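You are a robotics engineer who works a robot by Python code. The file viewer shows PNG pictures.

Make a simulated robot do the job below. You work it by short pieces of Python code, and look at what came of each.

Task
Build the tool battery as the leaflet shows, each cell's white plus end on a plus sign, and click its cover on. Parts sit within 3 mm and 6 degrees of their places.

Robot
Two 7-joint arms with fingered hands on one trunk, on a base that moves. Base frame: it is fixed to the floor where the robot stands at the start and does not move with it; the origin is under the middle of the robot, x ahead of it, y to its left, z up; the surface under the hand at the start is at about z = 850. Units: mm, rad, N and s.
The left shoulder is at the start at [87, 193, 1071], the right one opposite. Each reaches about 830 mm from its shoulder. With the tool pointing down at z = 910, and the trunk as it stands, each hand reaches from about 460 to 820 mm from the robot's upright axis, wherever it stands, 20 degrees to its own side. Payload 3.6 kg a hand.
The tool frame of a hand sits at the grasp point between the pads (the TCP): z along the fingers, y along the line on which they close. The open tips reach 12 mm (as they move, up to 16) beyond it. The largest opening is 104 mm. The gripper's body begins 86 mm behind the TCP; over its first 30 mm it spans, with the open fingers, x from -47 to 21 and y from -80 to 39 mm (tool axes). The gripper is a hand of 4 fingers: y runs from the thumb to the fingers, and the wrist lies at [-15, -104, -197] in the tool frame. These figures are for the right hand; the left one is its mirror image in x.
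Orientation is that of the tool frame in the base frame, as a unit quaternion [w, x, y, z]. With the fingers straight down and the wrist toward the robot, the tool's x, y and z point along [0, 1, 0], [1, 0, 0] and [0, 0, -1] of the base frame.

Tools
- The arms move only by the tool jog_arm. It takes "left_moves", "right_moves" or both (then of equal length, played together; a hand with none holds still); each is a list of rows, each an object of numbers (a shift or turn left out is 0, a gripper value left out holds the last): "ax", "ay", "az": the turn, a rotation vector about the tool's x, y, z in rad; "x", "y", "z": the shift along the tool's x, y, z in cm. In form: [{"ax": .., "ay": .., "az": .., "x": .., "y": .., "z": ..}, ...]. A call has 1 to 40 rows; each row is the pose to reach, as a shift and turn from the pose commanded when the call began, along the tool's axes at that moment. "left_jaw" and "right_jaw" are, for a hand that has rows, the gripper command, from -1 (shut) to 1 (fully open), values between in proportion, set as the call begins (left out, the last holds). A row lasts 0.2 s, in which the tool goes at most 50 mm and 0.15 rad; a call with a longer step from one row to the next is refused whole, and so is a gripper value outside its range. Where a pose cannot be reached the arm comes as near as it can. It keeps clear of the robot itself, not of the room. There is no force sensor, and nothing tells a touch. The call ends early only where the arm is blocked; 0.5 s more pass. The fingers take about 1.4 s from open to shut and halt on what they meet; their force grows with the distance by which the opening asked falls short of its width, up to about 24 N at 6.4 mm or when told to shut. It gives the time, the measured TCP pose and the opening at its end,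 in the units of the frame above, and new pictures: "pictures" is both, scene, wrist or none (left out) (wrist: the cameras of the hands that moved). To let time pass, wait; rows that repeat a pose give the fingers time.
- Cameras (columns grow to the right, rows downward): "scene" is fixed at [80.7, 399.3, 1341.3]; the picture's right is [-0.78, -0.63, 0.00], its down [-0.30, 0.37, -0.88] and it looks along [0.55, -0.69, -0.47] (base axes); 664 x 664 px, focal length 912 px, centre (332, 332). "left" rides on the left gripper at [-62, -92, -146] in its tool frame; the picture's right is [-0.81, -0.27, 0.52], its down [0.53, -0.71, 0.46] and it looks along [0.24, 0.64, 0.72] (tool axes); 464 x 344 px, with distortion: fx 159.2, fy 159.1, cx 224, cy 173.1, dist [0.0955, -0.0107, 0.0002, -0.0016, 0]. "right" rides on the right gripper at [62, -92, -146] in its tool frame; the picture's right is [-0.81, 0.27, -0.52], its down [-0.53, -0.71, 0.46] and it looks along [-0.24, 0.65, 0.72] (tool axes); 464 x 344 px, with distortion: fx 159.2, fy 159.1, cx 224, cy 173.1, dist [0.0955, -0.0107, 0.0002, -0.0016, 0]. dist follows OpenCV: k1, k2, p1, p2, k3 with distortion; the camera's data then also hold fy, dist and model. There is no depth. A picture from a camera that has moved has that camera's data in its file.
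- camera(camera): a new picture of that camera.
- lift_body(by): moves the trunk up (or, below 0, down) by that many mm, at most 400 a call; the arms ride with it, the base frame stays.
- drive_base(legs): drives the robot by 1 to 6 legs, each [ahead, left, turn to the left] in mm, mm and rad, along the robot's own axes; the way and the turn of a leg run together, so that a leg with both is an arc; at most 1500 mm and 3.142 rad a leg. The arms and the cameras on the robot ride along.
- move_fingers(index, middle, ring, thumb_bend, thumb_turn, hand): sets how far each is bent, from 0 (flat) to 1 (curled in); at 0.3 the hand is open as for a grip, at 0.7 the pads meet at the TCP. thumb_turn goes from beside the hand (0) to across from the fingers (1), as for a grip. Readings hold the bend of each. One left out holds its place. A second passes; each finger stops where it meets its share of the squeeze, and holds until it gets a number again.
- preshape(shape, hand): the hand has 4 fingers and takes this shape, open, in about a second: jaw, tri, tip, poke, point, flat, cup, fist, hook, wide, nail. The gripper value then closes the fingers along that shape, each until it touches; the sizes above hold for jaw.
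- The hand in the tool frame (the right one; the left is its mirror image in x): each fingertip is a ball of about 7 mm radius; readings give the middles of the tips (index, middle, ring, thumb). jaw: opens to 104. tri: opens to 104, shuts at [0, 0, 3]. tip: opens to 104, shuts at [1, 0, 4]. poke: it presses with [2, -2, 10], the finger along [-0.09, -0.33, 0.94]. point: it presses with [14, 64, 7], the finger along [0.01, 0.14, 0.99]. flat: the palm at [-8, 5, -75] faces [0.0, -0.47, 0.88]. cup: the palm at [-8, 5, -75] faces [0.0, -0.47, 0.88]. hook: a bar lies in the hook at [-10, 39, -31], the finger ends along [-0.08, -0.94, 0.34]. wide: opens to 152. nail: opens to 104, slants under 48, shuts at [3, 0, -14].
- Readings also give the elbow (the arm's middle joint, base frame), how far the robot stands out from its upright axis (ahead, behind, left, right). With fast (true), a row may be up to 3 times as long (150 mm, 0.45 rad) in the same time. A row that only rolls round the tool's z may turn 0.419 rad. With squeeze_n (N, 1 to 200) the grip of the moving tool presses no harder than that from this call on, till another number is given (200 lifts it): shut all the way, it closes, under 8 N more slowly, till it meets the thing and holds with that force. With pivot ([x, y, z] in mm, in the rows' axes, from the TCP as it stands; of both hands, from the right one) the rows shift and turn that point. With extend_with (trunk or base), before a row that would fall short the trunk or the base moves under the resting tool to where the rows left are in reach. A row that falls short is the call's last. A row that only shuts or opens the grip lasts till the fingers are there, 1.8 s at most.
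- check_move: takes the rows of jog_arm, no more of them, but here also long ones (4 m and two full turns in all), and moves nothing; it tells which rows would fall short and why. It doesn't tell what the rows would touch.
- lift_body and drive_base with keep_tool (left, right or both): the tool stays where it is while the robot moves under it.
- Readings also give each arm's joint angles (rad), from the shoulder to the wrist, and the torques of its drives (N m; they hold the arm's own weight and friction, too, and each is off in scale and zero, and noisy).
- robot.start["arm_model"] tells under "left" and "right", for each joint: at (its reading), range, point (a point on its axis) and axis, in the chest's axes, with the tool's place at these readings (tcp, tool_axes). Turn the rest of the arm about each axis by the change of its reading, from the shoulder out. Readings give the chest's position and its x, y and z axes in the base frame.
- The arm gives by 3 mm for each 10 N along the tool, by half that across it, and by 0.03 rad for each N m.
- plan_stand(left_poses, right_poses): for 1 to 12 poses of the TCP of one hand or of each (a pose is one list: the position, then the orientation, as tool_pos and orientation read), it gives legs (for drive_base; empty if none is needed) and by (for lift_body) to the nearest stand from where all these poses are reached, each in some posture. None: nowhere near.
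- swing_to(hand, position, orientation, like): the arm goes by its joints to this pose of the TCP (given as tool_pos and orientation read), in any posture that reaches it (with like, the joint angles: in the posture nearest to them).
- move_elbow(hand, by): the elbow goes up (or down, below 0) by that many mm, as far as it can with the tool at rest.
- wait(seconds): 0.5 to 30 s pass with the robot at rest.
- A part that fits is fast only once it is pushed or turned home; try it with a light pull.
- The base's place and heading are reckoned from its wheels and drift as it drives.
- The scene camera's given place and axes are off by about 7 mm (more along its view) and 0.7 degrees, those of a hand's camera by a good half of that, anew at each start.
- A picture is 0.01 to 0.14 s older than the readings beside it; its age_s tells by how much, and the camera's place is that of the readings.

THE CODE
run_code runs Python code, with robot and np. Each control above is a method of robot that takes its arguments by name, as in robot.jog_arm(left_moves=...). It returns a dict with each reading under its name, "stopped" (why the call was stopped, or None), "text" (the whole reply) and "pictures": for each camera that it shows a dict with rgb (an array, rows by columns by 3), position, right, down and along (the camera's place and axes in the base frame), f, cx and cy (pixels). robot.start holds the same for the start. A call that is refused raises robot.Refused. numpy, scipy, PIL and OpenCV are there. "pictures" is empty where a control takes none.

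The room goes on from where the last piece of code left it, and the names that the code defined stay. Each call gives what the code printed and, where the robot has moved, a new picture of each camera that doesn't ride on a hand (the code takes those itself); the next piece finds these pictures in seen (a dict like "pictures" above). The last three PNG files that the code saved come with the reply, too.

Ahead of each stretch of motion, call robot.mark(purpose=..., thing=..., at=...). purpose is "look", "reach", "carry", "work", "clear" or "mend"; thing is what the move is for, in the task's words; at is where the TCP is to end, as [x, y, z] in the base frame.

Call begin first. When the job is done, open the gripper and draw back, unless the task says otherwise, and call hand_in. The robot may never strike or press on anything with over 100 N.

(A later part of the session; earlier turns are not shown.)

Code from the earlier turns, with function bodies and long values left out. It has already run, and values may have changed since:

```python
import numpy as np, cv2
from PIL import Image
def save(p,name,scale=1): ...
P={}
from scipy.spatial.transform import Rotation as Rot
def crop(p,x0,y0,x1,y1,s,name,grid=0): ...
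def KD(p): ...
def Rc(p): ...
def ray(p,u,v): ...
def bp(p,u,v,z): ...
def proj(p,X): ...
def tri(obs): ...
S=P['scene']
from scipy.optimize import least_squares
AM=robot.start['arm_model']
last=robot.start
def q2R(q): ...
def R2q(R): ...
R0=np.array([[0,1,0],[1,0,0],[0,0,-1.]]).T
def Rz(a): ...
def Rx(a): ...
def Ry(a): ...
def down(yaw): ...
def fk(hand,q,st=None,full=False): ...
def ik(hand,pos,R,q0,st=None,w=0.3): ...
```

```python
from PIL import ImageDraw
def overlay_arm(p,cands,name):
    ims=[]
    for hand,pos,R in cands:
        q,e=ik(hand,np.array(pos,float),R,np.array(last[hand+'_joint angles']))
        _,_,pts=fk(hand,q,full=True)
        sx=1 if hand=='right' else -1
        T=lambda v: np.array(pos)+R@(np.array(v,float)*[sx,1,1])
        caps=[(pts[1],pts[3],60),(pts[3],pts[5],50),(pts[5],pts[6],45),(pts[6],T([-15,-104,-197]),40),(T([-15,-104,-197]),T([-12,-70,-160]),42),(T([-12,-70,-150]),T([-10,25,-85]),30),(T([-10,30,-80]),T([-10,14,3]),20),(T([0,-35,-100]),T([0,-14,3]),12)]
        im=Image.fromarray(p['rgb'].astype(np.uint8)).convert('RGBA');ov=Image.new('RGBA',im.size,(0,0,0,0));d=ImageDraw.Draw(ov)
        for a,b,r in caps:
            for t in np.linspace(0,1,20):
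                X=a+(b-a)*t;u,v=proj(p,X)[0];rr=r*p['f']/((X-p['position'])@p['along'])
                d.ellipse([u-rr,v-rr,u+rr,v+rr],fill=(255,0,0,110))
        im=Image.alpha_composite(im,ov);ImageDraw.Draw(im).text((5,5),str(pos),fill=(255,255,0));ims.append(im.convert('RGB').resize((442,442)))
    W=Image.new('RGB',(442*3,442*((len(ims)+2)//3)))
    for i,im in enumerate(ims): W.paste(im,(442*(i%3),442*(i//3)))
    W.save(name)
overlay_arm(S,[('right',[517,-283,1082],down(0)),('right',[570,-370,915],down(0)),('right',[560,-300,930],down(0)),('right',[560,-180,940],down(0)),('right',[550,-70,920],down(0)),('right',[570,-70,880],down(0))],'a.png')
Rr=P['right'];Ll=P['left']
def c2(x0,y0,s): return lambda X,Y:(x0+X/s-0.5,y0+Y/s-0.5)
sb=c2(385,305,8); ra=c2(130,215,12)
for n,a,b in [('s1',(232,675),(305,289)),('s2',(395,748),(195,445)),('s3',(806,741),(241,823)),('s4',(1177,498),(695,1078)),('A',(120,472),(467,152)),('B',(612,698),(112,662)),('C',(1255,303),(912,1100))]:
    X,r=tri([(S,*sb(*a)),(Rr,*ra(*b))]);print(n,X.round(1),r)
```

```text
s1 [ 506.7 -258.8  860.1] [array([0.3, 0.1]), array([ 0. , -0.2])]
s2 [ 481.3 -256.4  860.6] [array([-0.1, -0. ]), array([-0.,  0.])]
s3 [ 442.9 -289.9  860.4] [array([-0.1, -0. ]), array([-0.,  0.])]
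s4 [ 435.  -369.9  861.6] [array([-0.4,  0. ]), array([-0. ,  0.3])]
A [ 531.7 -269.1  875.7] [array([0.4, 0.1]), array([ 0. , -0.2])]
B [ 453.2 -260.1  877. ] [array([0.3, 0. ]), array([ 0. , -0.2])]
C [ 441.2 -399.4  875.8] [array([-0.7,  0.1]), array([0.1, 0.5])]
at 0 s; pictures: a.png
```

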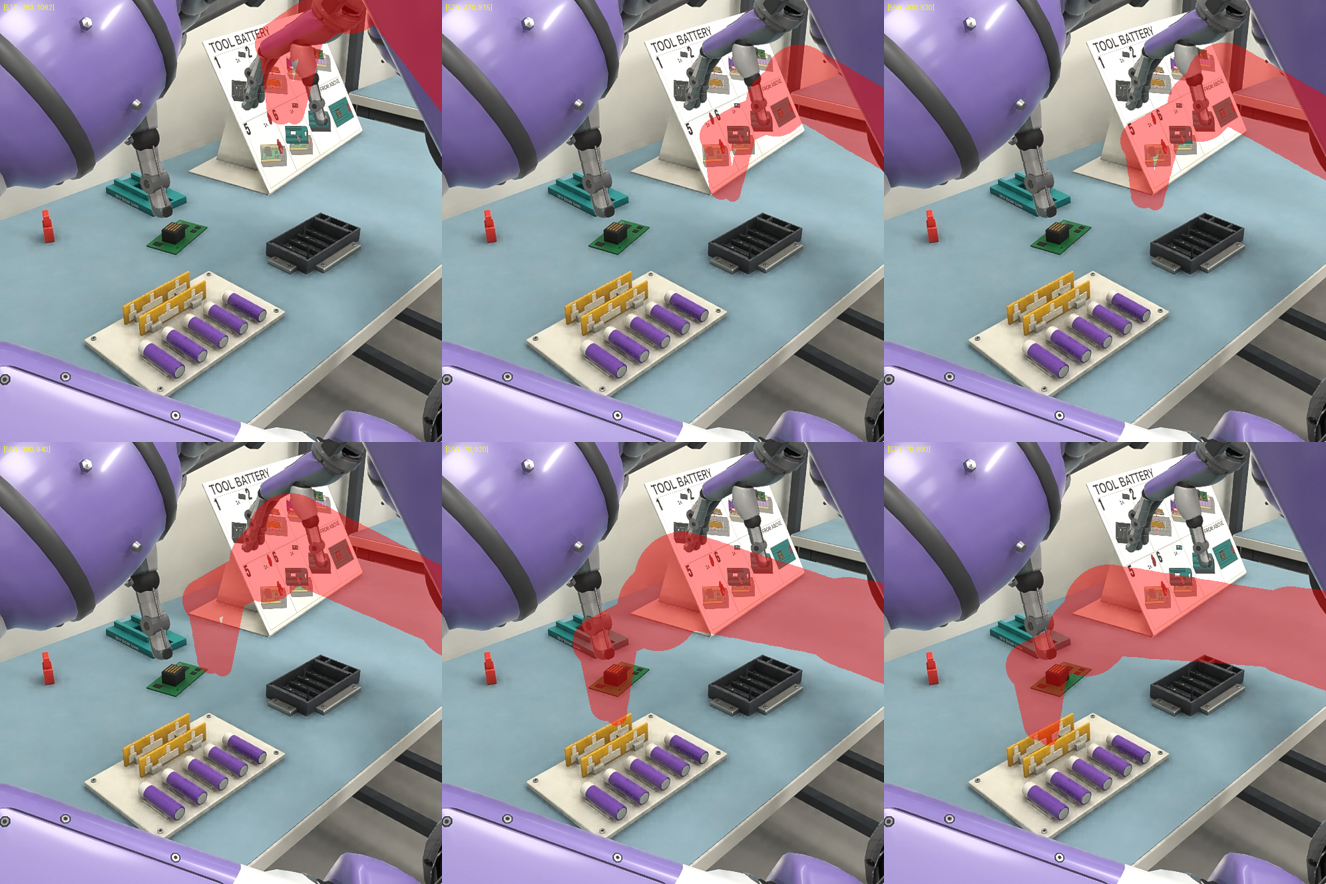

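```python
crop(Rr,0,115,140,275,9,'a.png',10)
crop(Ll,265,130,435,240,8,'b.png',10)
crop(S,170,395,330,515,8,'c.png',10)
```

```text
at 0 s; pictures: a.png, b.png, c.png
```

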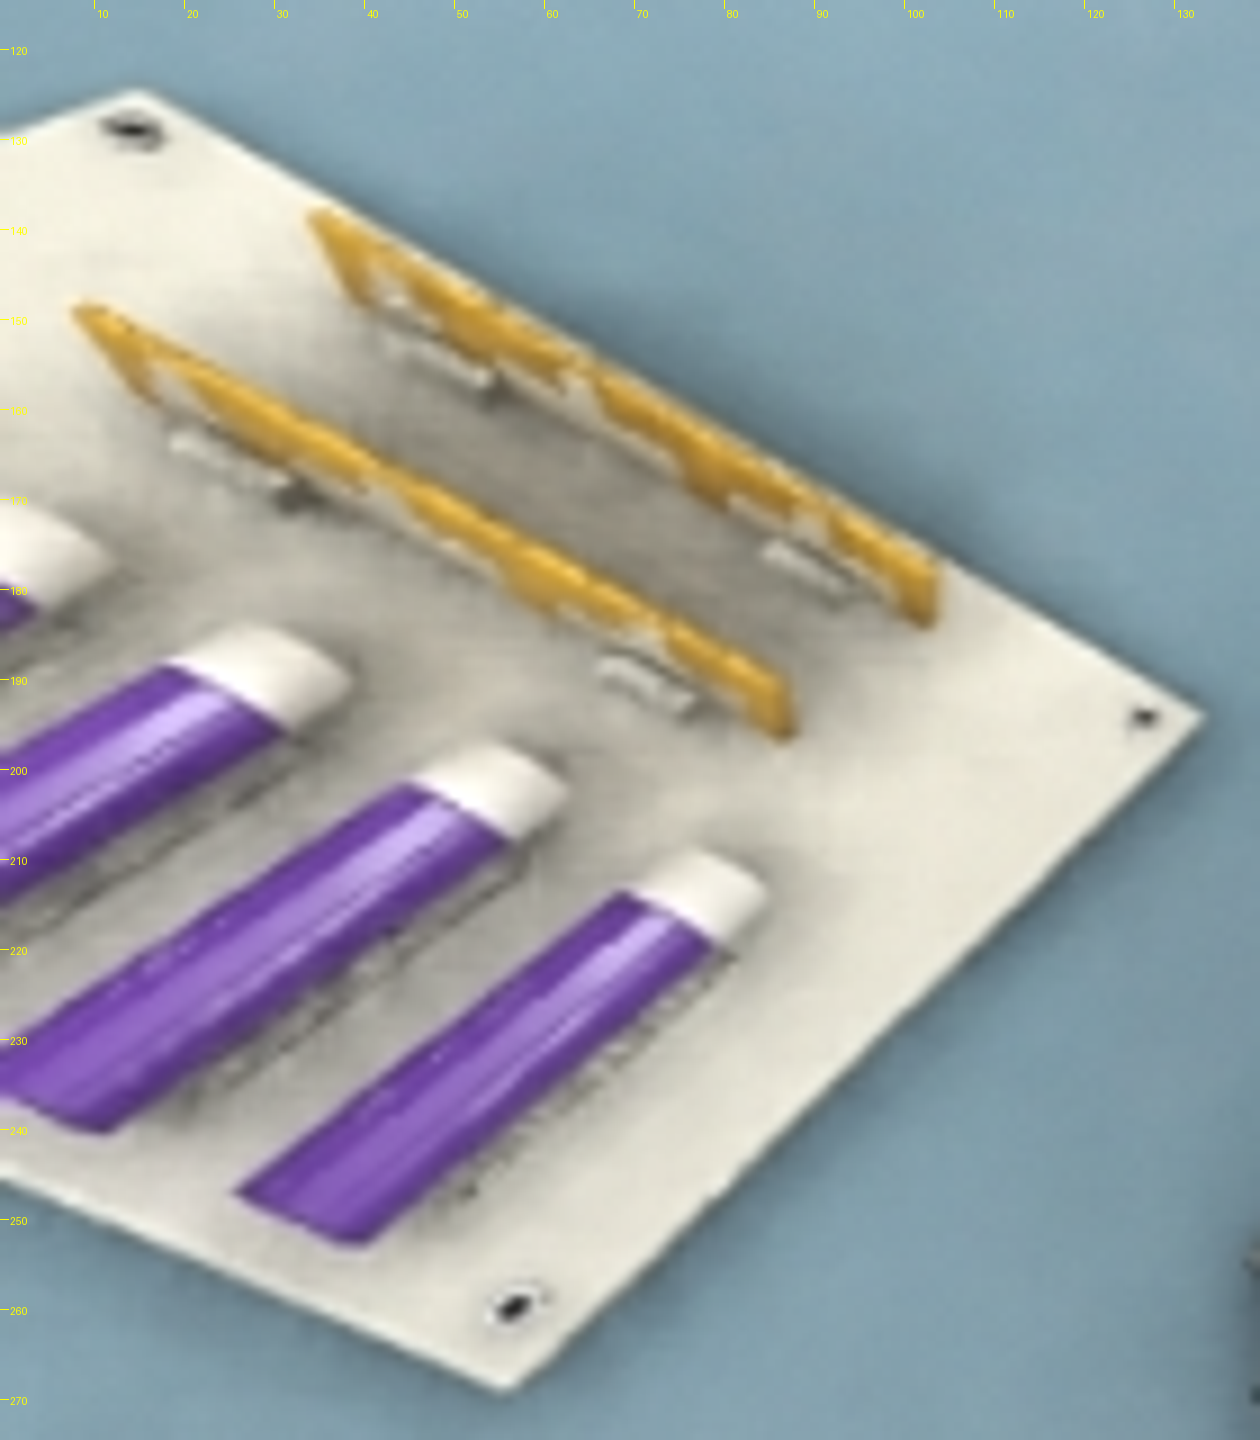

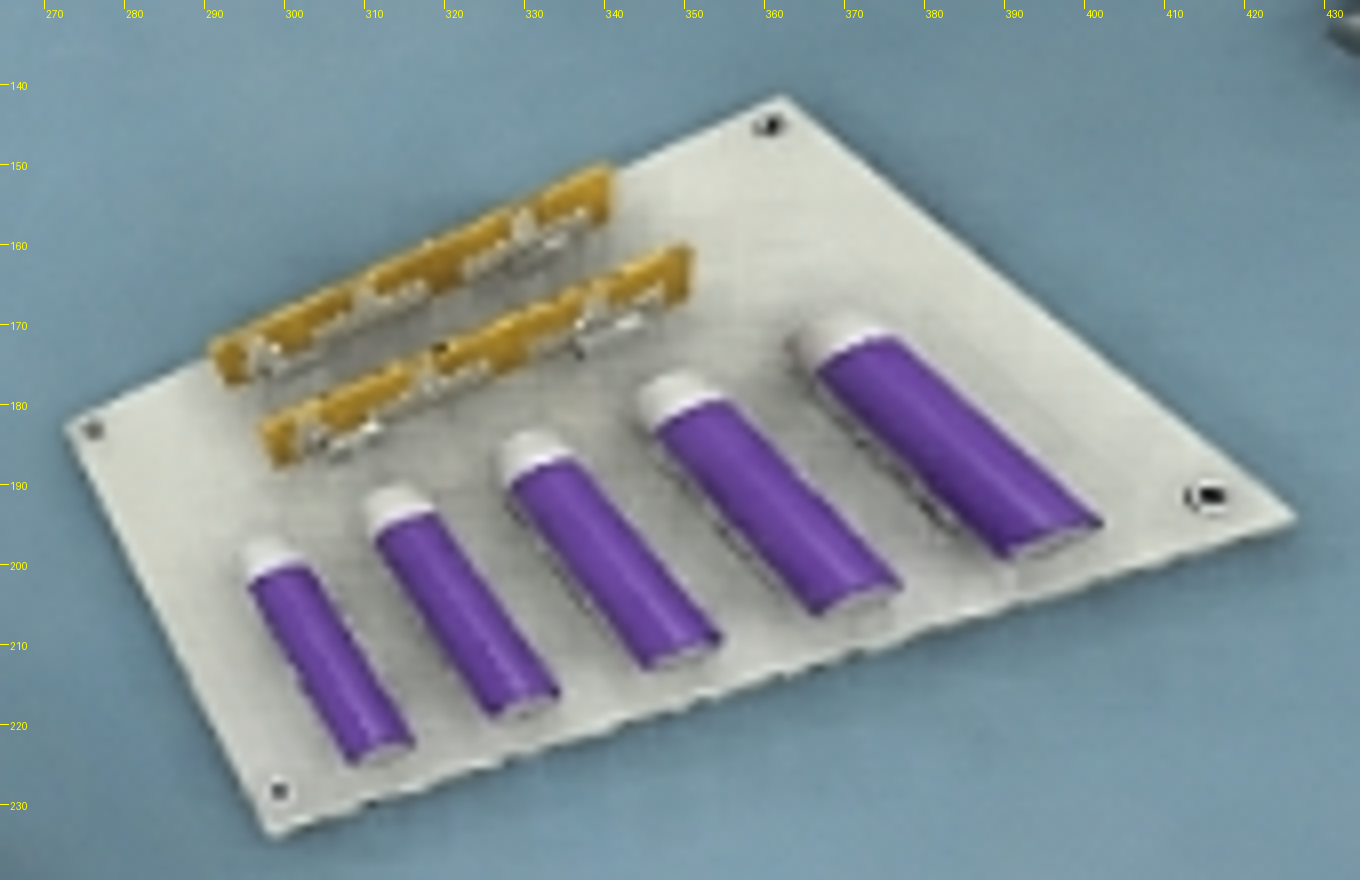

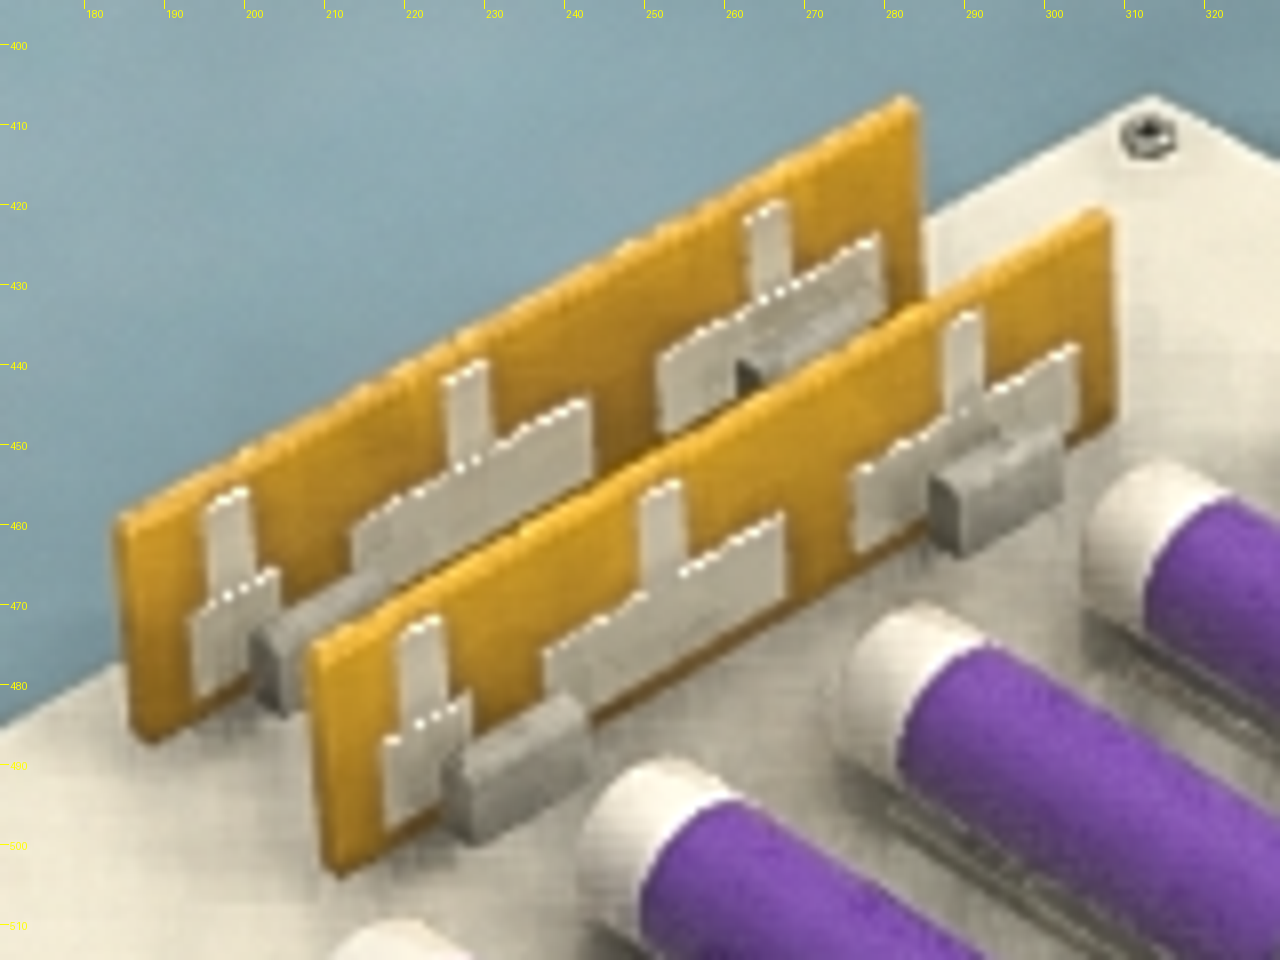

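```python
ra2=c2(0,115,9); lb=c2(265,130,8); sc=c2(170,395,8); sc0=c2(115,390,4)
pts={
't1':[(S,*sc0(102,471)),(Rr,*ra2(132,130)),(Ll,*lb(94,430))],
't2':[(S,*sc(1149,132)),(Rr,*ra2(1143,717)),(Ll,*lb(770,125))],
't3':[(S,*sc0(1200,304)),(Rr,*ra2(513,1307)),(Ll,*lb(1210,495))],
't4':[(S,*sc0(503,774)),(Ll,*lb(279,791))],
'farL':[(S,*sc(122,520)),(Rr,*ra2(315,213)),(Ll,*lb(211,345))],
'farR':[(S,*sc(910,99)),(Rr,*ra2(938,566)),(Ll,*lb(609,165))],
'nearL':[(S,*sc(315,647)),(Rr,*ra2(82,307)),(Ll,*lb(263,426))],
'nearR':[(S,*sc(1103,210)),(Rr,*ra2(785,678)),(Ll,*lb(689,246))],
}
for n,o in pts.items():
    X,r=tri(o);print(n,X.round(1),r)
for XY in [(150,745),(341,879),(1118,420)]:
    print(bp(S,*sc(*XY),857).round(1))
```

```text
t1 [578.3  38.  857.8] [array([-2.3,  2.8]), array([-2.4, -1.6]), array([ 1.6, -0.9])]
t2 [ 558.9 -162.5  858.5] [array([-0.9,  2.3]), array([-0.9, -0.3]), array([ 1.5, -1.4])]
t3 [ 432.8 -150.6  858.6] [array([-0.9,  3.2]), array([-2.3,  0.2]), array([ 2.1, -2.1])]
t4 [447.5  54.1 868.3] [array([-2.4, -0.6]), array([0.8, 0.5])]
farL [568.4  -6.2 885.5] [array([-1.7,  2.7]), array([-1.7, -1.6]), array([ 1.7, -0.8])]
farR [ 558.  -118.5  885.5] [array([-1.5,  2.5]), array([-1.4, -0.2]), array([ 1.5, -1.5])]
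nearL [536.4  -3.4 885.7] [array([-1.4,  2.9]), array([-2.2, -1.4]), array([ 1.5, -1. ])]
nearR [ 526.2 -115.2  885.3] [array([-1.5,  2.7]), array([-1.7,  0.1]), array([ 1.4, -1.7])]
[568.6  -9.3 857. ]
[536.6  -6.3 857. ]
[ 526.6 -119.8  857. ]
at 0 s; pictures: none, as the robot has not moved
```

```python
from scipy.spatial.transform import Slerp
def meas(hand,st=None):
    st=st or last
    return np.array(st[hand+'_tool_pos'],float),q2R(st[hand+'_orientation'])
def row(p0,R0_,p,R):
    d=R0_.T@(np.array(p,float)-p0)/10; rv=Rot.from_matrix(R0_.T@R).as_rotvec()
    return dict(x=float(d[0]),y=float(d[1]),z=float(d[2]),ax=float(rv[0]),ay=float(rv[1]),az=float(rv[2]))
def chk(hand,wps):
    p0,Q=meas(hand)
    r=robot.check_move(**{hand+'_moves':[row(p0,Q,p,R) for p,R in wps]})
    return r['text']
print(chk('right',[([531,-59,930],down(-5)),([531,-59,885],down(-5)),([531,-59,930],down(-5)),([490,-200,950],down(-95)),([450,-330,930],down(-184)),([450,-330,885],down(-184))]))
print(chk('right',[([470,-60,930],down(40)),([470,-60,870],down(85))]))
print(chk('right',[([490,-330,930],down(40)),([490,-330,870],down(85))]))
pose=lambda p,R:[float(x) for x in p]+R2q(R)
print(robot.plan_stand(right_poses=[pose([828,-86,885],down(-30))])['text'])
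print(robot.plan_stand(right_poses=[pose([810,-290,870],down(-90)),pose([490,-330,890],down(-5))])['text'])
print(robot.plan_stand(right_poses=[pose([810,-290,870],down(0)),pose([490,-330,890],down(85))])['text'])
qf=np.array([1.81,0.59,-1.13,2.,-2.38+np.pi,-1.69,-1.97+np.pi])
for pos in ([531,-59,885],[470,10,868],[455,-130,868],[450,-330,885],[490,-285,875],[485,-370,875]):
    q0,e=ik('right',np.array(pos,float),down(-5),qf)
    for ys in ([-35,-65,-95],[25,55,85,115,145,175]):
        q=q0
        for yaw in ys:
            q,e=ik('right',np.array(pos,float),down(yaw),q)
            if yaw in(-95,85,145,175): print(pos,yaw,q.round(2),round(e,1),fk('right',q,full=True)[2][3].round())
```

```text
right hand would fall short: row 5, 6 (row 5: joint 7 at its end (1 is at the shoulder); short by 72.0 mm and 2.478 rad; another posture of the arm reaches the last pose; with extend_with the robot looks for a place from which the rows are in reach)
right fingertips at the last pose, as now bent (base frame): [[393.0, -331.0, 882.0], [393.0, -314.0, 881.0], [394.0, -297.0, 885.0], [510.0, -334.0, 883.0]]
right hand would fall short: row 2 (row 2: joint 7 at its end (1 is at the shoulder); short by 29.0 mm and 0.384 rad; another posture of the arm reaches the last pose; with extend_with the robot looks for a place from which the rows are in reach)
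right fingertips at the last pose, as now bent (base frame): [[470.0, -1.0, 867.0], [487.0, -2.0, 866.0], [504.0, -3.0, 870.0], [466.0, -118.0, 868.0]]
right hand would fall short: row 1, 2 (row 1: joint 7 at its end (1 is at the shoulder); short by 57.0 mm and 0.244 rad; another posture of the arm reaches the last pose; with extend_with the robot looks for a place from which the rows are in reach)
right fingertips at the last pose, as now bent (base frame): [[490.0, -271.0, 867.0], [507.0, -272.0, 866.0], [524.0, -273.0, 870.0], [486.0, -388.0, 868.0]]
legs: [[225.0, 0.0, 0.0]]
by: 0.0
legs: [[150.0, 0.0, 0.0], [0.0, 0.0, 0.524]]
by: -100.0
legs: [[150.0, 0.0, 0.0]]
by: 0.0
[531, -59, 885] -95 [ 2.39  0.14 -1.86  1.39  1.65 -1.99  2.83] 0.0 [ 394. -207. 1132.]
[531, -59, 885] 85 [ 1.75  0.6  -0.92  1.65  1.59 -1.44 -0.57] 0.0 [ 341. -350.  977.]
[531, -59, 885] 145 [ 1.92  0.29 -1.01  1.08  1.79 -1.99 -1.63] 0.0 [ 388. -256. 1011.]
[531, -59, 885] 175 [ 2.22  0.18 -1.65  0.89  2.15 -1.99 -2.25] 0.0 [ 399. -218. 1086.]
[470, 10, 868] -95 [ 2.61 -0.12 -2.13  1.46  2.03 -1.72  2.98] 0.0 [ 372. -131. 1187.]
[470, 10, 868] 85 [ 1.74  0.56 -1.05  1.88  1.49 -1.32 -0.29] 0.0 [ 346. -336.  969.]
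[470, 10, 868] 145 [ 1.87  0.28 -1.11  1.37  1.87 -1.8  -1.38] 0.0 [ 384. -252.  993.]
[470, 10, 868] 175 [ 2.    0.14 -1.3   1.18  1.94 -1.99 -1.87] 0.0 [ 397. -209. 1027.]
[455, -130, 868] -95 [ 2.74  0.26 -2.26  1.89  1.9  -1.6   2.98] 0.0 [ 356. -251. 1220.]
[455, -130, 868] 85 [ 1.62  0.95 -0.9   1.99  1.72 -1.34 -0.57] 0.0 [ 266. -433.  983.]
[455, -130, 868] 145 [ 1.83  0.66 -1.08  1.59  1.97 -1.87 -1.51] 0.0 [ 338. -363.  996.]
[455, -130, 868] 175 [ 2.03  0.57 -1.38  1.5   2.04 -1.99 -1.97] 0.0 [ 364. -335. 1038.]
[450, -330, 885] -95 [ 2.51  1.04 -1.95  2.06  1.37 -1.99  2.6 ] 0.0 [ 262. -446. 1122.]
[450, -330, 885] 85 [ 1.16  0.88  0.03  1.69  1.64 -1.99 -1.02] 0.0 [ 216. -434.  920.]
[450, -330, 885] 145 [ 2.09  1.06 -1.42  1.42  2.09 -1.99 -2.03] 0.0 [ 265. -450. 1061.]
[450, -330, 885] 175 [ 2.43  0.95 -1.93  1.46  2.1  -1.99 -2.53] 0.0 [ 287. -429. 1114.]
[490, -285, 875] -95 [ 2.4   0.85 -1.86  1.9   1.38 -1.99  2.64] 0.0 [ 310. -407. 1115.]
[490, -285, 875] 85 [ 1.57  1.13 -0.76  1.63  1.91 -1.53 -1.05] 0.0 [ 225. -465. 1003.]
[490, -285, 875] 145 [ 2.03  0.88 -1.34  1.28  2.03 -1.99 -1.99] 0.0 [ 307. -413. 1048.]
[490, -285, 875] 175 [ 2.33  0.77 -1.85  1.28  2.1  -1.99 -2.51] 0.0 [ 329. -388. 1103.]
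[485, -370, 875] -95 [ 2.33  1.07 -1.78  1.89  1.2  -1.99  2.39] 0.0 [ 260. -452. 1094.]
[485, -370, 875] 85 [ 1.31  0.92 -0.11  1.42  1.6  -1.97 -1.22] 0.0 [ 234. -437.  944.]
[485, -370, 875] 145 [ 2.24  0.96 -1.7   1.1   2.11 -1.99 -2.3 ] 0.0 [ 290. -430. 1082.]
[485, -370, 875] 175 [ 2.45  0.85 -2.07  1.17  2.08 -1.99 -2.77] 0.0 [ 308. -408. 1119.]
at 0 s; pictures: scene
```

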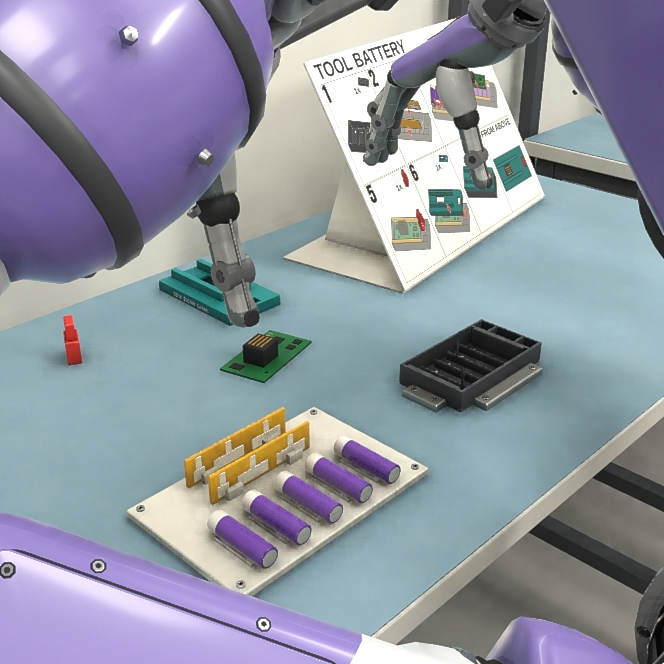

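```python
qc=np.array(last['right_joint angles'])
for tgt in ([563,-62,960],[545,-170,1010],[563,-62,1000]):
    qt,e=ik('right',np.array(tgt,float),down(-5),qf);print(tgt,qt.round(2),e)
    a=meas('right')[0];b=np.array(tgt,float)
    for t in np.linspace(0,1,11):
        p,R,pts=fk('right',qc+(qt-qc)*t,full=True)
        s=np.clip((p-a)@(b-a)/((b-a)@(b-a)),0,1)
        print('  ',round(t,1),p.round(),round(np.linalg.norm(p-a-s*(b-a))),pts[5].round())
for tl in ([430,330,1000],[480,330,1020]):
    print(chk('left',[(tl,down(0))]))
overlay_arm(S,[('left',[430,330,1000],down(0)),('left',[480,330,1020],down(0)),('left',[480,280,1020],down(0))],'a.png')
```

```text
[563, -62, 960] [ 1.97  0.48 -1.04  1.88  0.85 -1.87  1.18] 0.0027070619167207798
   0.0 [ 518. -282. 1082.] 1 [ 413. -297. 1279.]
   0.1 [ 525. -154. 1109.] 86 [ 426. -276. 1268.]
   0.2 [ 500.  -55. 1175.] 197 [ 437. -254. 1256.]
   0.3 [ 478.  -11. 1264.] 297 [ 446. -232. 1244.]
   0.4 [ 492.  -17. 1340.] 357 [ 454. -209. 1232.]
   0.5 [ 547.  -47. 1371.] 368 [ 459. -185. 1220.]
   0.6 [ 618.  -71. 1340.] 340 [ 463. -162. 1207.]
   0.7 [ 671.  -78. 1255.] 284 [ 464. -138. 1195.]
   0.8 [ 679.  -68. 1143.] 205 [ 464. -114. 1182.]
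   0.9 [ 638.  -58. 1037.] 106 [ 462.  -91. 1170.]
   1.0 [563. -62. 960.] 0 [ 458.  -68. 1157.]
[545, -170, 1010] [ 2.02  0.77 -0.91  1.98  1.05 -1.86  1.02] 0.00019252552048252324
   0.0 [ 518. -282. 1082.] 1 [ 413. -297. 1279.]
   0.1 [ 520. -163. 1115.] 93 [ 418. -285. 1273.]
   0.2 [ 490.  -74. 1187.] 207 [ 423. -272. 1266.]
   0.3 [ 464.  -41. 1281.] 307 [ 427. -260. 1259.]
   0.4 [ 472.  -60. 1366.] 362 [ 430. -248. 1252.]
   0.5 [ 522. -107. 1404.] 367 [ 433. -236. 1245.]
   0.6 [ 591. -151. 1380.] 334 [ 436. -224. 1237.]
   0.7 [ 646. -173. 1301.] 276 [ 438. -212. 1230.]
   0.8 [ 659. -175. 1191.] 200 [ 439. -200. 1222.]
   0.9 [ 621. -168. 1086.] 105 [ 440. -188. 1215.]
   1.0 [ 545. -170. 1010.] 0 [ 440. -176. 1207.]
[563, -62, 1000] [ 2.06  0.46 -1.02  1.84  0.93 -1.91  1.16] 0.0010497312667732302
   0.0 [ 518. -282. 1082.] 0 [ 413. -297. 1279.]
   0.1 [ 525. -152. 1115.] 77 [ 425. -276. 1272.]
   0.2 [ 498.  -54. 1187.] 186 [ 435. -255. 1264.]
   0.3 [ 474.  -13. 1282.] 292 [ 444. -233. 1256.]
   0.4 [ 487.  -23. 1364.] 359 [ 451. -210. 1248.]
   0.5 [ 542.  -55. 1398.] 376 [ 456. -187. 1240.]
   0.6 [ 615.  -80. 1369.] 349 [ 460. -164. 1231.]
   0.7 [ 669.  -84. 1286.] 290 [ 462. -140. 1223.]
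   0.8 [ 678.  -72. 1177.] 206 [ 462. -116. 1214.]
   0.9 [ 638.  -59. 1073.] 105 [ 461.  -92. 1206.]
   1.0 [ 563.  -62. 1000.] 0 [ 458.  -68. 1197.]
every row is in reach
left fingertips at the last pose, as now bent (base frame): [[489.0, 324.0, 997.0], [490.0, 341.0, 996.0], [490.0, 358.0, 1000.0], [372.0, 330.0, 998.0]]
every row is in reach
left fingertips at the last pose, as now bent (base frame): [[539.0, 324.0, 1017.0], [540.0, 341.0, 1016.0], [541.0, 358.0, 1020.0], [422.0, 330.0, 1018.0]]
at 0 s; pictures: scene, a.png
```

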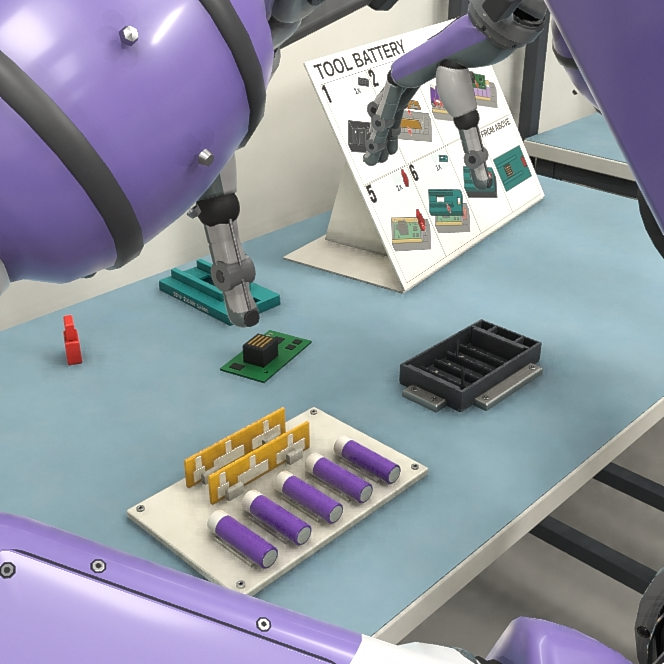

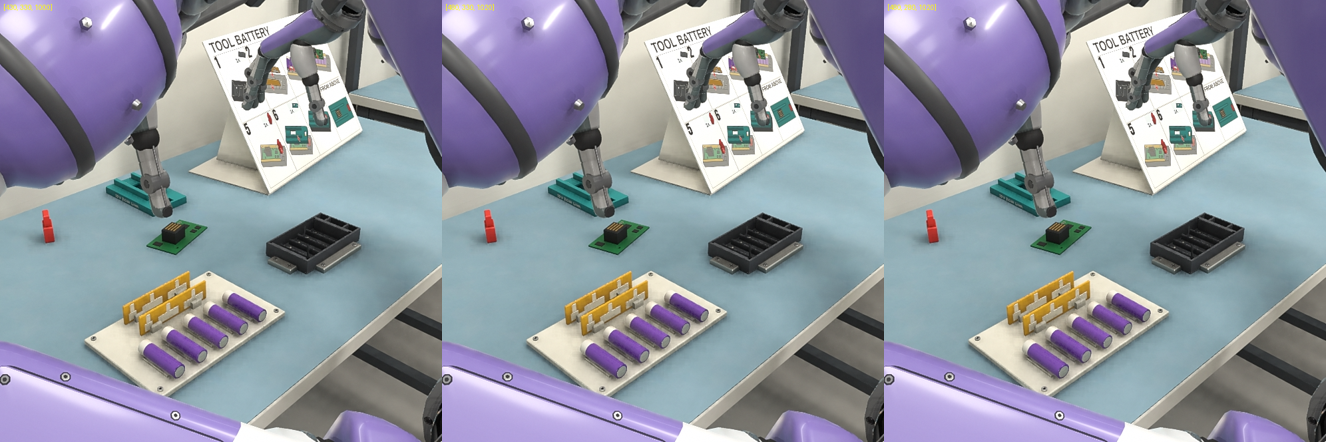

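```python
cmd={h:meas(h) for h in ('left','right')}
LOG=[]   # (name, camera, picture, readings)
def mkpath(p0,Q0,wps,v=42,w=0.135,sm=1.6):
    T=[0];Ps=[np.array(p0,float)];Qs=[Q0]
    for wp in wps:
        p=np.array(wp[0],float);R=wp[1];vv=wp[2] if len(wp)>2 else v
        dt=max(np.linalg.norm(p-Ps[-1])/vv,Rot.from_matrix(Qs[-1].T@R).magnitude()/w,0.05)
        T.append(T[-1]+dt);Ps.append(p);Qs.append(R)
    T=np.array(T);Ps=np.array(Ps);sl=Slerp(T,Rot.from_matrix(np.array(Qs)))
    tot=T[-1]+sm;n=max(1,int(np.ceil(tot-1e-6)));out=[]
    for i in range(1,n+1):
        ts=np.clip(i*tot/n-np.linspace(0,sm,17),0,T[-1])
        p=np.array([np.interp(ts,T,Ps[:,k]).mean() for k in range(3)])
        out.append((p,sl(ts).mean().as_matrix()))
    out[-1]=(Ps[-1],Qs[-1]);return out
def yawof(R): return np.degrees(np.arctan2(R[1,1],R[0,1]))
def rep(hand='right'):
    p,R=meas(hand);pc,Rcm=cmd[hand]
    print(f"t={last['time']} stop={last['stopped']} pos={p} err={(p-pc).round(1)} roterr={np.degrees(Rot.from_matrix(R@Rcm.T).as_rotvec()).round(2)} yaw={yawof(R):.1f} w={last[hand+'_grip_width']}")
    print('  q',last[hand+'_joint angles'],'tq',last[hand+'_joint torques'],'elb',last[hand+'_elbow'],'chest',last['chest position'])
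    print('  tips',last[hand+'_fingertips'],last[hand+'_bend'])
def jog(hand,poses,jaw=None,quiet=False,**kw):
    global last
    p0,Q=cmd[hand]
    a={hand+'_moves':[row(p0,Q,p,R) for p,R in poses]}
    if jaw is not None: a[hand+'_jaw']=float(jaw)
    last=robot.jog_arm(**a,**kw)
    cmd[hand]=(np.array(poses[-1][0],float),poses[-1][1])
    if last['stopped'] or 'short' in last['text']: print(last['text'][:700])
    if not quiet: rep(hand)
    return last
def go(hand,wps,jaw=None,v=42,w=0.135,sm=1.6,hold=0,**kw):
    ps=mkpath(*cmd[hand],wps,v,w,sm)
    return jog(hand,ps+[ps[-1]]*hold,jaw,**kw)
def test(hand,wps,**kw):
    ps=mkpath(*cmd[hand],wps,**kw);p0,Q=cmd[hand]
    print(len(ps),'rows:',robot.check_move(**{hand+'_moves':[row(p0,Q,p,R) for p,R in ps]})['text'].split('\n')[0])
PICS={}
def snap(name,cams=('scene','right'),n=4):
    global last
    for c in cams:
        ims=[]
        for i in range(n):
            r=robot.camera(camera=c);ims.append(r['pictures'][c]['rgb'].astype(float))
        p=dict(r['pictures'][c]);p['rgb']=np.mean(ims,0);p['st']={k:v for k,v in last.items() if k not in('pictures','text','arm_model')};p['cam']=c
        PICS[name+'_'+c[0]]=p
    return [PICS[name+'_'+c[0]] for c in cams]
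snap('p0',('scene','right','left'))
robot.mark(purpose='clear',thing='left hand out of the way of the tray',at=[450,320,1020])
go('left',[([450,320,1020],down(0))])
snap('p1',('scene',))
```

```text
t=2.1 stop=None pos=[ 448.3  321.1 1018.8] err=[-1.7  1.1 -1.2] roterr=[-0.16  0.16  0.  ] yaw=-0.0 w=103.7
  q [2.286, 1.468, -1.154, 2.182, 1.468, -1.513, 0.705] tq [8.47, -1.53, 6.81, -2.34, -0.58, 0.54, 0.15] elb [141.6, 499.4, 1087.6] chest [70.3, 0.8, 1082.6]
  tips [[-5.9, 58.2, 3.0], [12.0, 58.6, 3.8], [27.0, 59.1, 0.8], [-0.7, -58.7, 1.6]] [0.3, 0.3, 0.3, 0.3, 0.97]
at 2 s; pictures: scene
```

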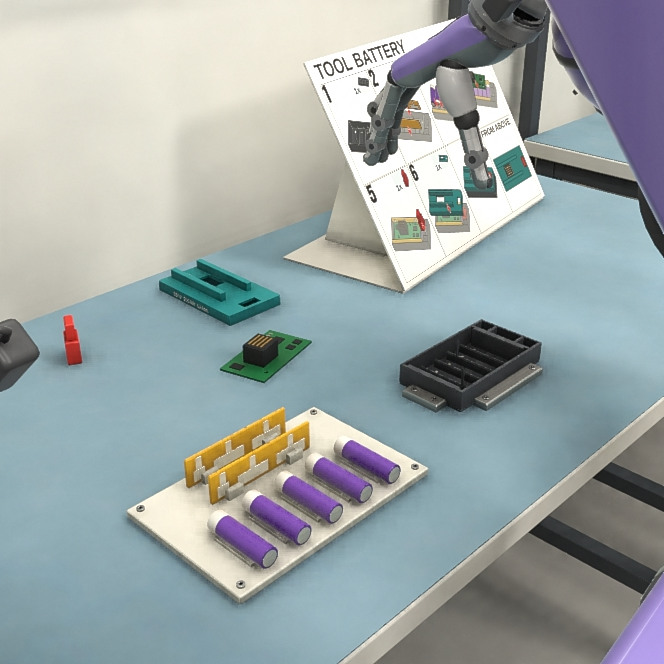

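```python
tgt=np.array([563,-62,975.]);Rt=down(-5.3)
qt,e=ik('right',tgt,Rt,np.array([2.1,0.45,-1.3,1.85,0.85,-1.7,1.2]));print(qt.round(2))
robot.mark(purpose='reach',thing='first contact strip',at=tgt.tolist())
try:
    last=robot.swing_to(hand='right',position=tgt.tolist(),orientation=R2q(Rt),like=[float(x) for x in qt])
    cmd['right']=(tgt,Rt);rep();print(last['text'][:300])
    snap('p2');save(PICS['p2_r'],'a.png',3)
except robot.Refused as ex: print('refused',ex)
```

```text
[ 2.13  0.52 -1.19  1.87  0.99 -1.78  1.26]
t=7.9 stop=None pos=[563.3 -62.7 974.7] err=[ 0.3 -0.7 -0.3] roterr=[ 0.25  0.23 -0.13] yaw=-5.4 w=103.7
  q [2.117, 0.517, -1.178, 1.866, 0.983, -1.785, 1.253] tq [15.83, 0.73, 6.18, 1.71, -0.85, 0.16, 0.0] elb [370.0, -324.7, 1071.1] chest [70.2, 0.9, 1081.9]
  tips [[6.3, 58.1, 3.0], [-10.9, 59.1, 4.3], [-28.6, 59.8, -0.2], [0.3, -59.0, 1.8]] [0.3, 0.3, 0.3, 0.3, 0.97]
time: 7.9
left_tool_pos: [448.5, 320.8, 1019.1]
left_orientation: [0.0, 0.707, 0.707, -0.001]
left_grip_width: 103.7
left_shape: jaw
left_bend: [0.3, 0.3, 0.3, 0.3, 0.97]
left_fingertips: [[-5.9, 58.2, 3.0], [12.0, 58.6, 3.8], [27.0, 59.1, 0.8], [-0.7, -58.7, 1.6]]
left_joint angles: [2.286, 1.468,
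at 8 s; pictures: scene, a.png
```

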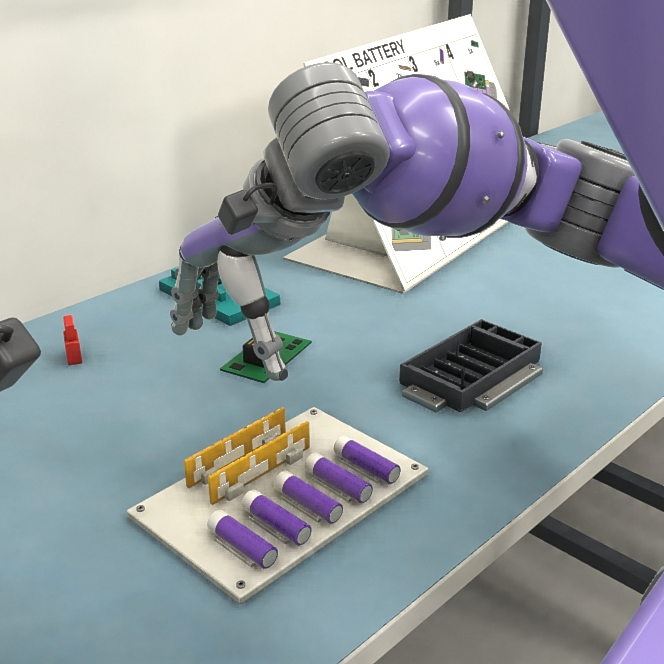

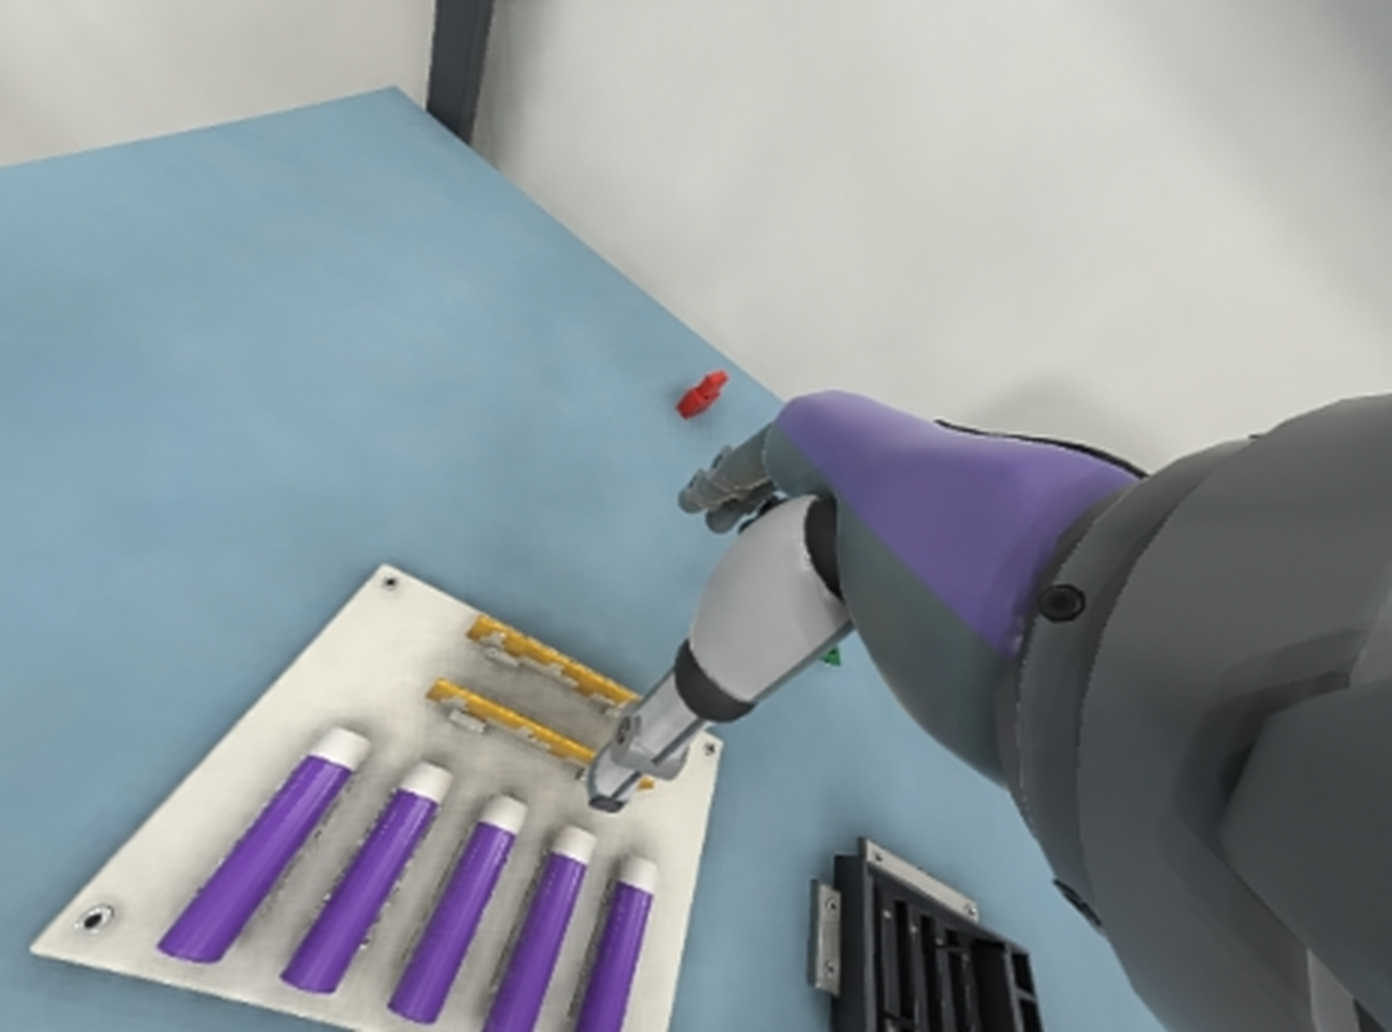

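```python
J=lambda w: w/52-1
robot.mark(purpose='reach',thing='first contact strip',at=[563,-62,903])
last=robot.preshape(shape='tri',hand='right');rep()
go('right',[([563,-62,903],down(-5.3))],jaw=J(18),v=18)
snap('p3');save(PICS['p3_r'],'a.png',3)
crop(PICS['p3_s'],295,10,555,200,5,'b.png')
```

```text
t=8.8 stop=None pos=[563.5 -62.7 974.5] err=[ 0.5 -0.7 -0.5] roterr=[0.08 0.08 0.03] yaw=-5.3 w=102.2
  q [2.117, 0.517, -1.178, 1.866, 0.983, -1.785, 1.251] tq [15.82, 1.59, 6.6, 1.48, -0.8, 0.04, 0.07] elb [370.0, -324.7, 1071.1] chest [70.3, 0.9, 1081.9]
  tips [[9.8, 57.9, 3.3], [-9.3, 59.0, 3.9], [-25.8, -7.2, -50.8], [-0.1, -60.3, 1.8]] [0.31, 0.3, 0.92, 0.3, 0.97]
t=10.5 stop=None pos=[563.3 -63.6 903.3] err=[ 0.3 -1.6  0.3] roterr=[0.08 0.08 0.03] yaw=-5.3 w=19.6
  q [1.997, 0.555, -1.262, 1.915, 0.864, -1.682, 1.302] tq [15.57, 0.52, 6.59, 2.06, -0.84, 0.04, 0.03] elb [364.4, -336.6, 1030.9] chest [70.3, 0.6, 1082.2]
  tips [[9.0, 15.1, 4.5], [-8.7, 16.2, 4.7], [-25.1, -6.9, -55.0], [0.2, -17.0, 2.1]] [0.63, 0.64, 0.95, 0.62, 1.0]
at 11 s; pictures: scene, a.png, b.png
```

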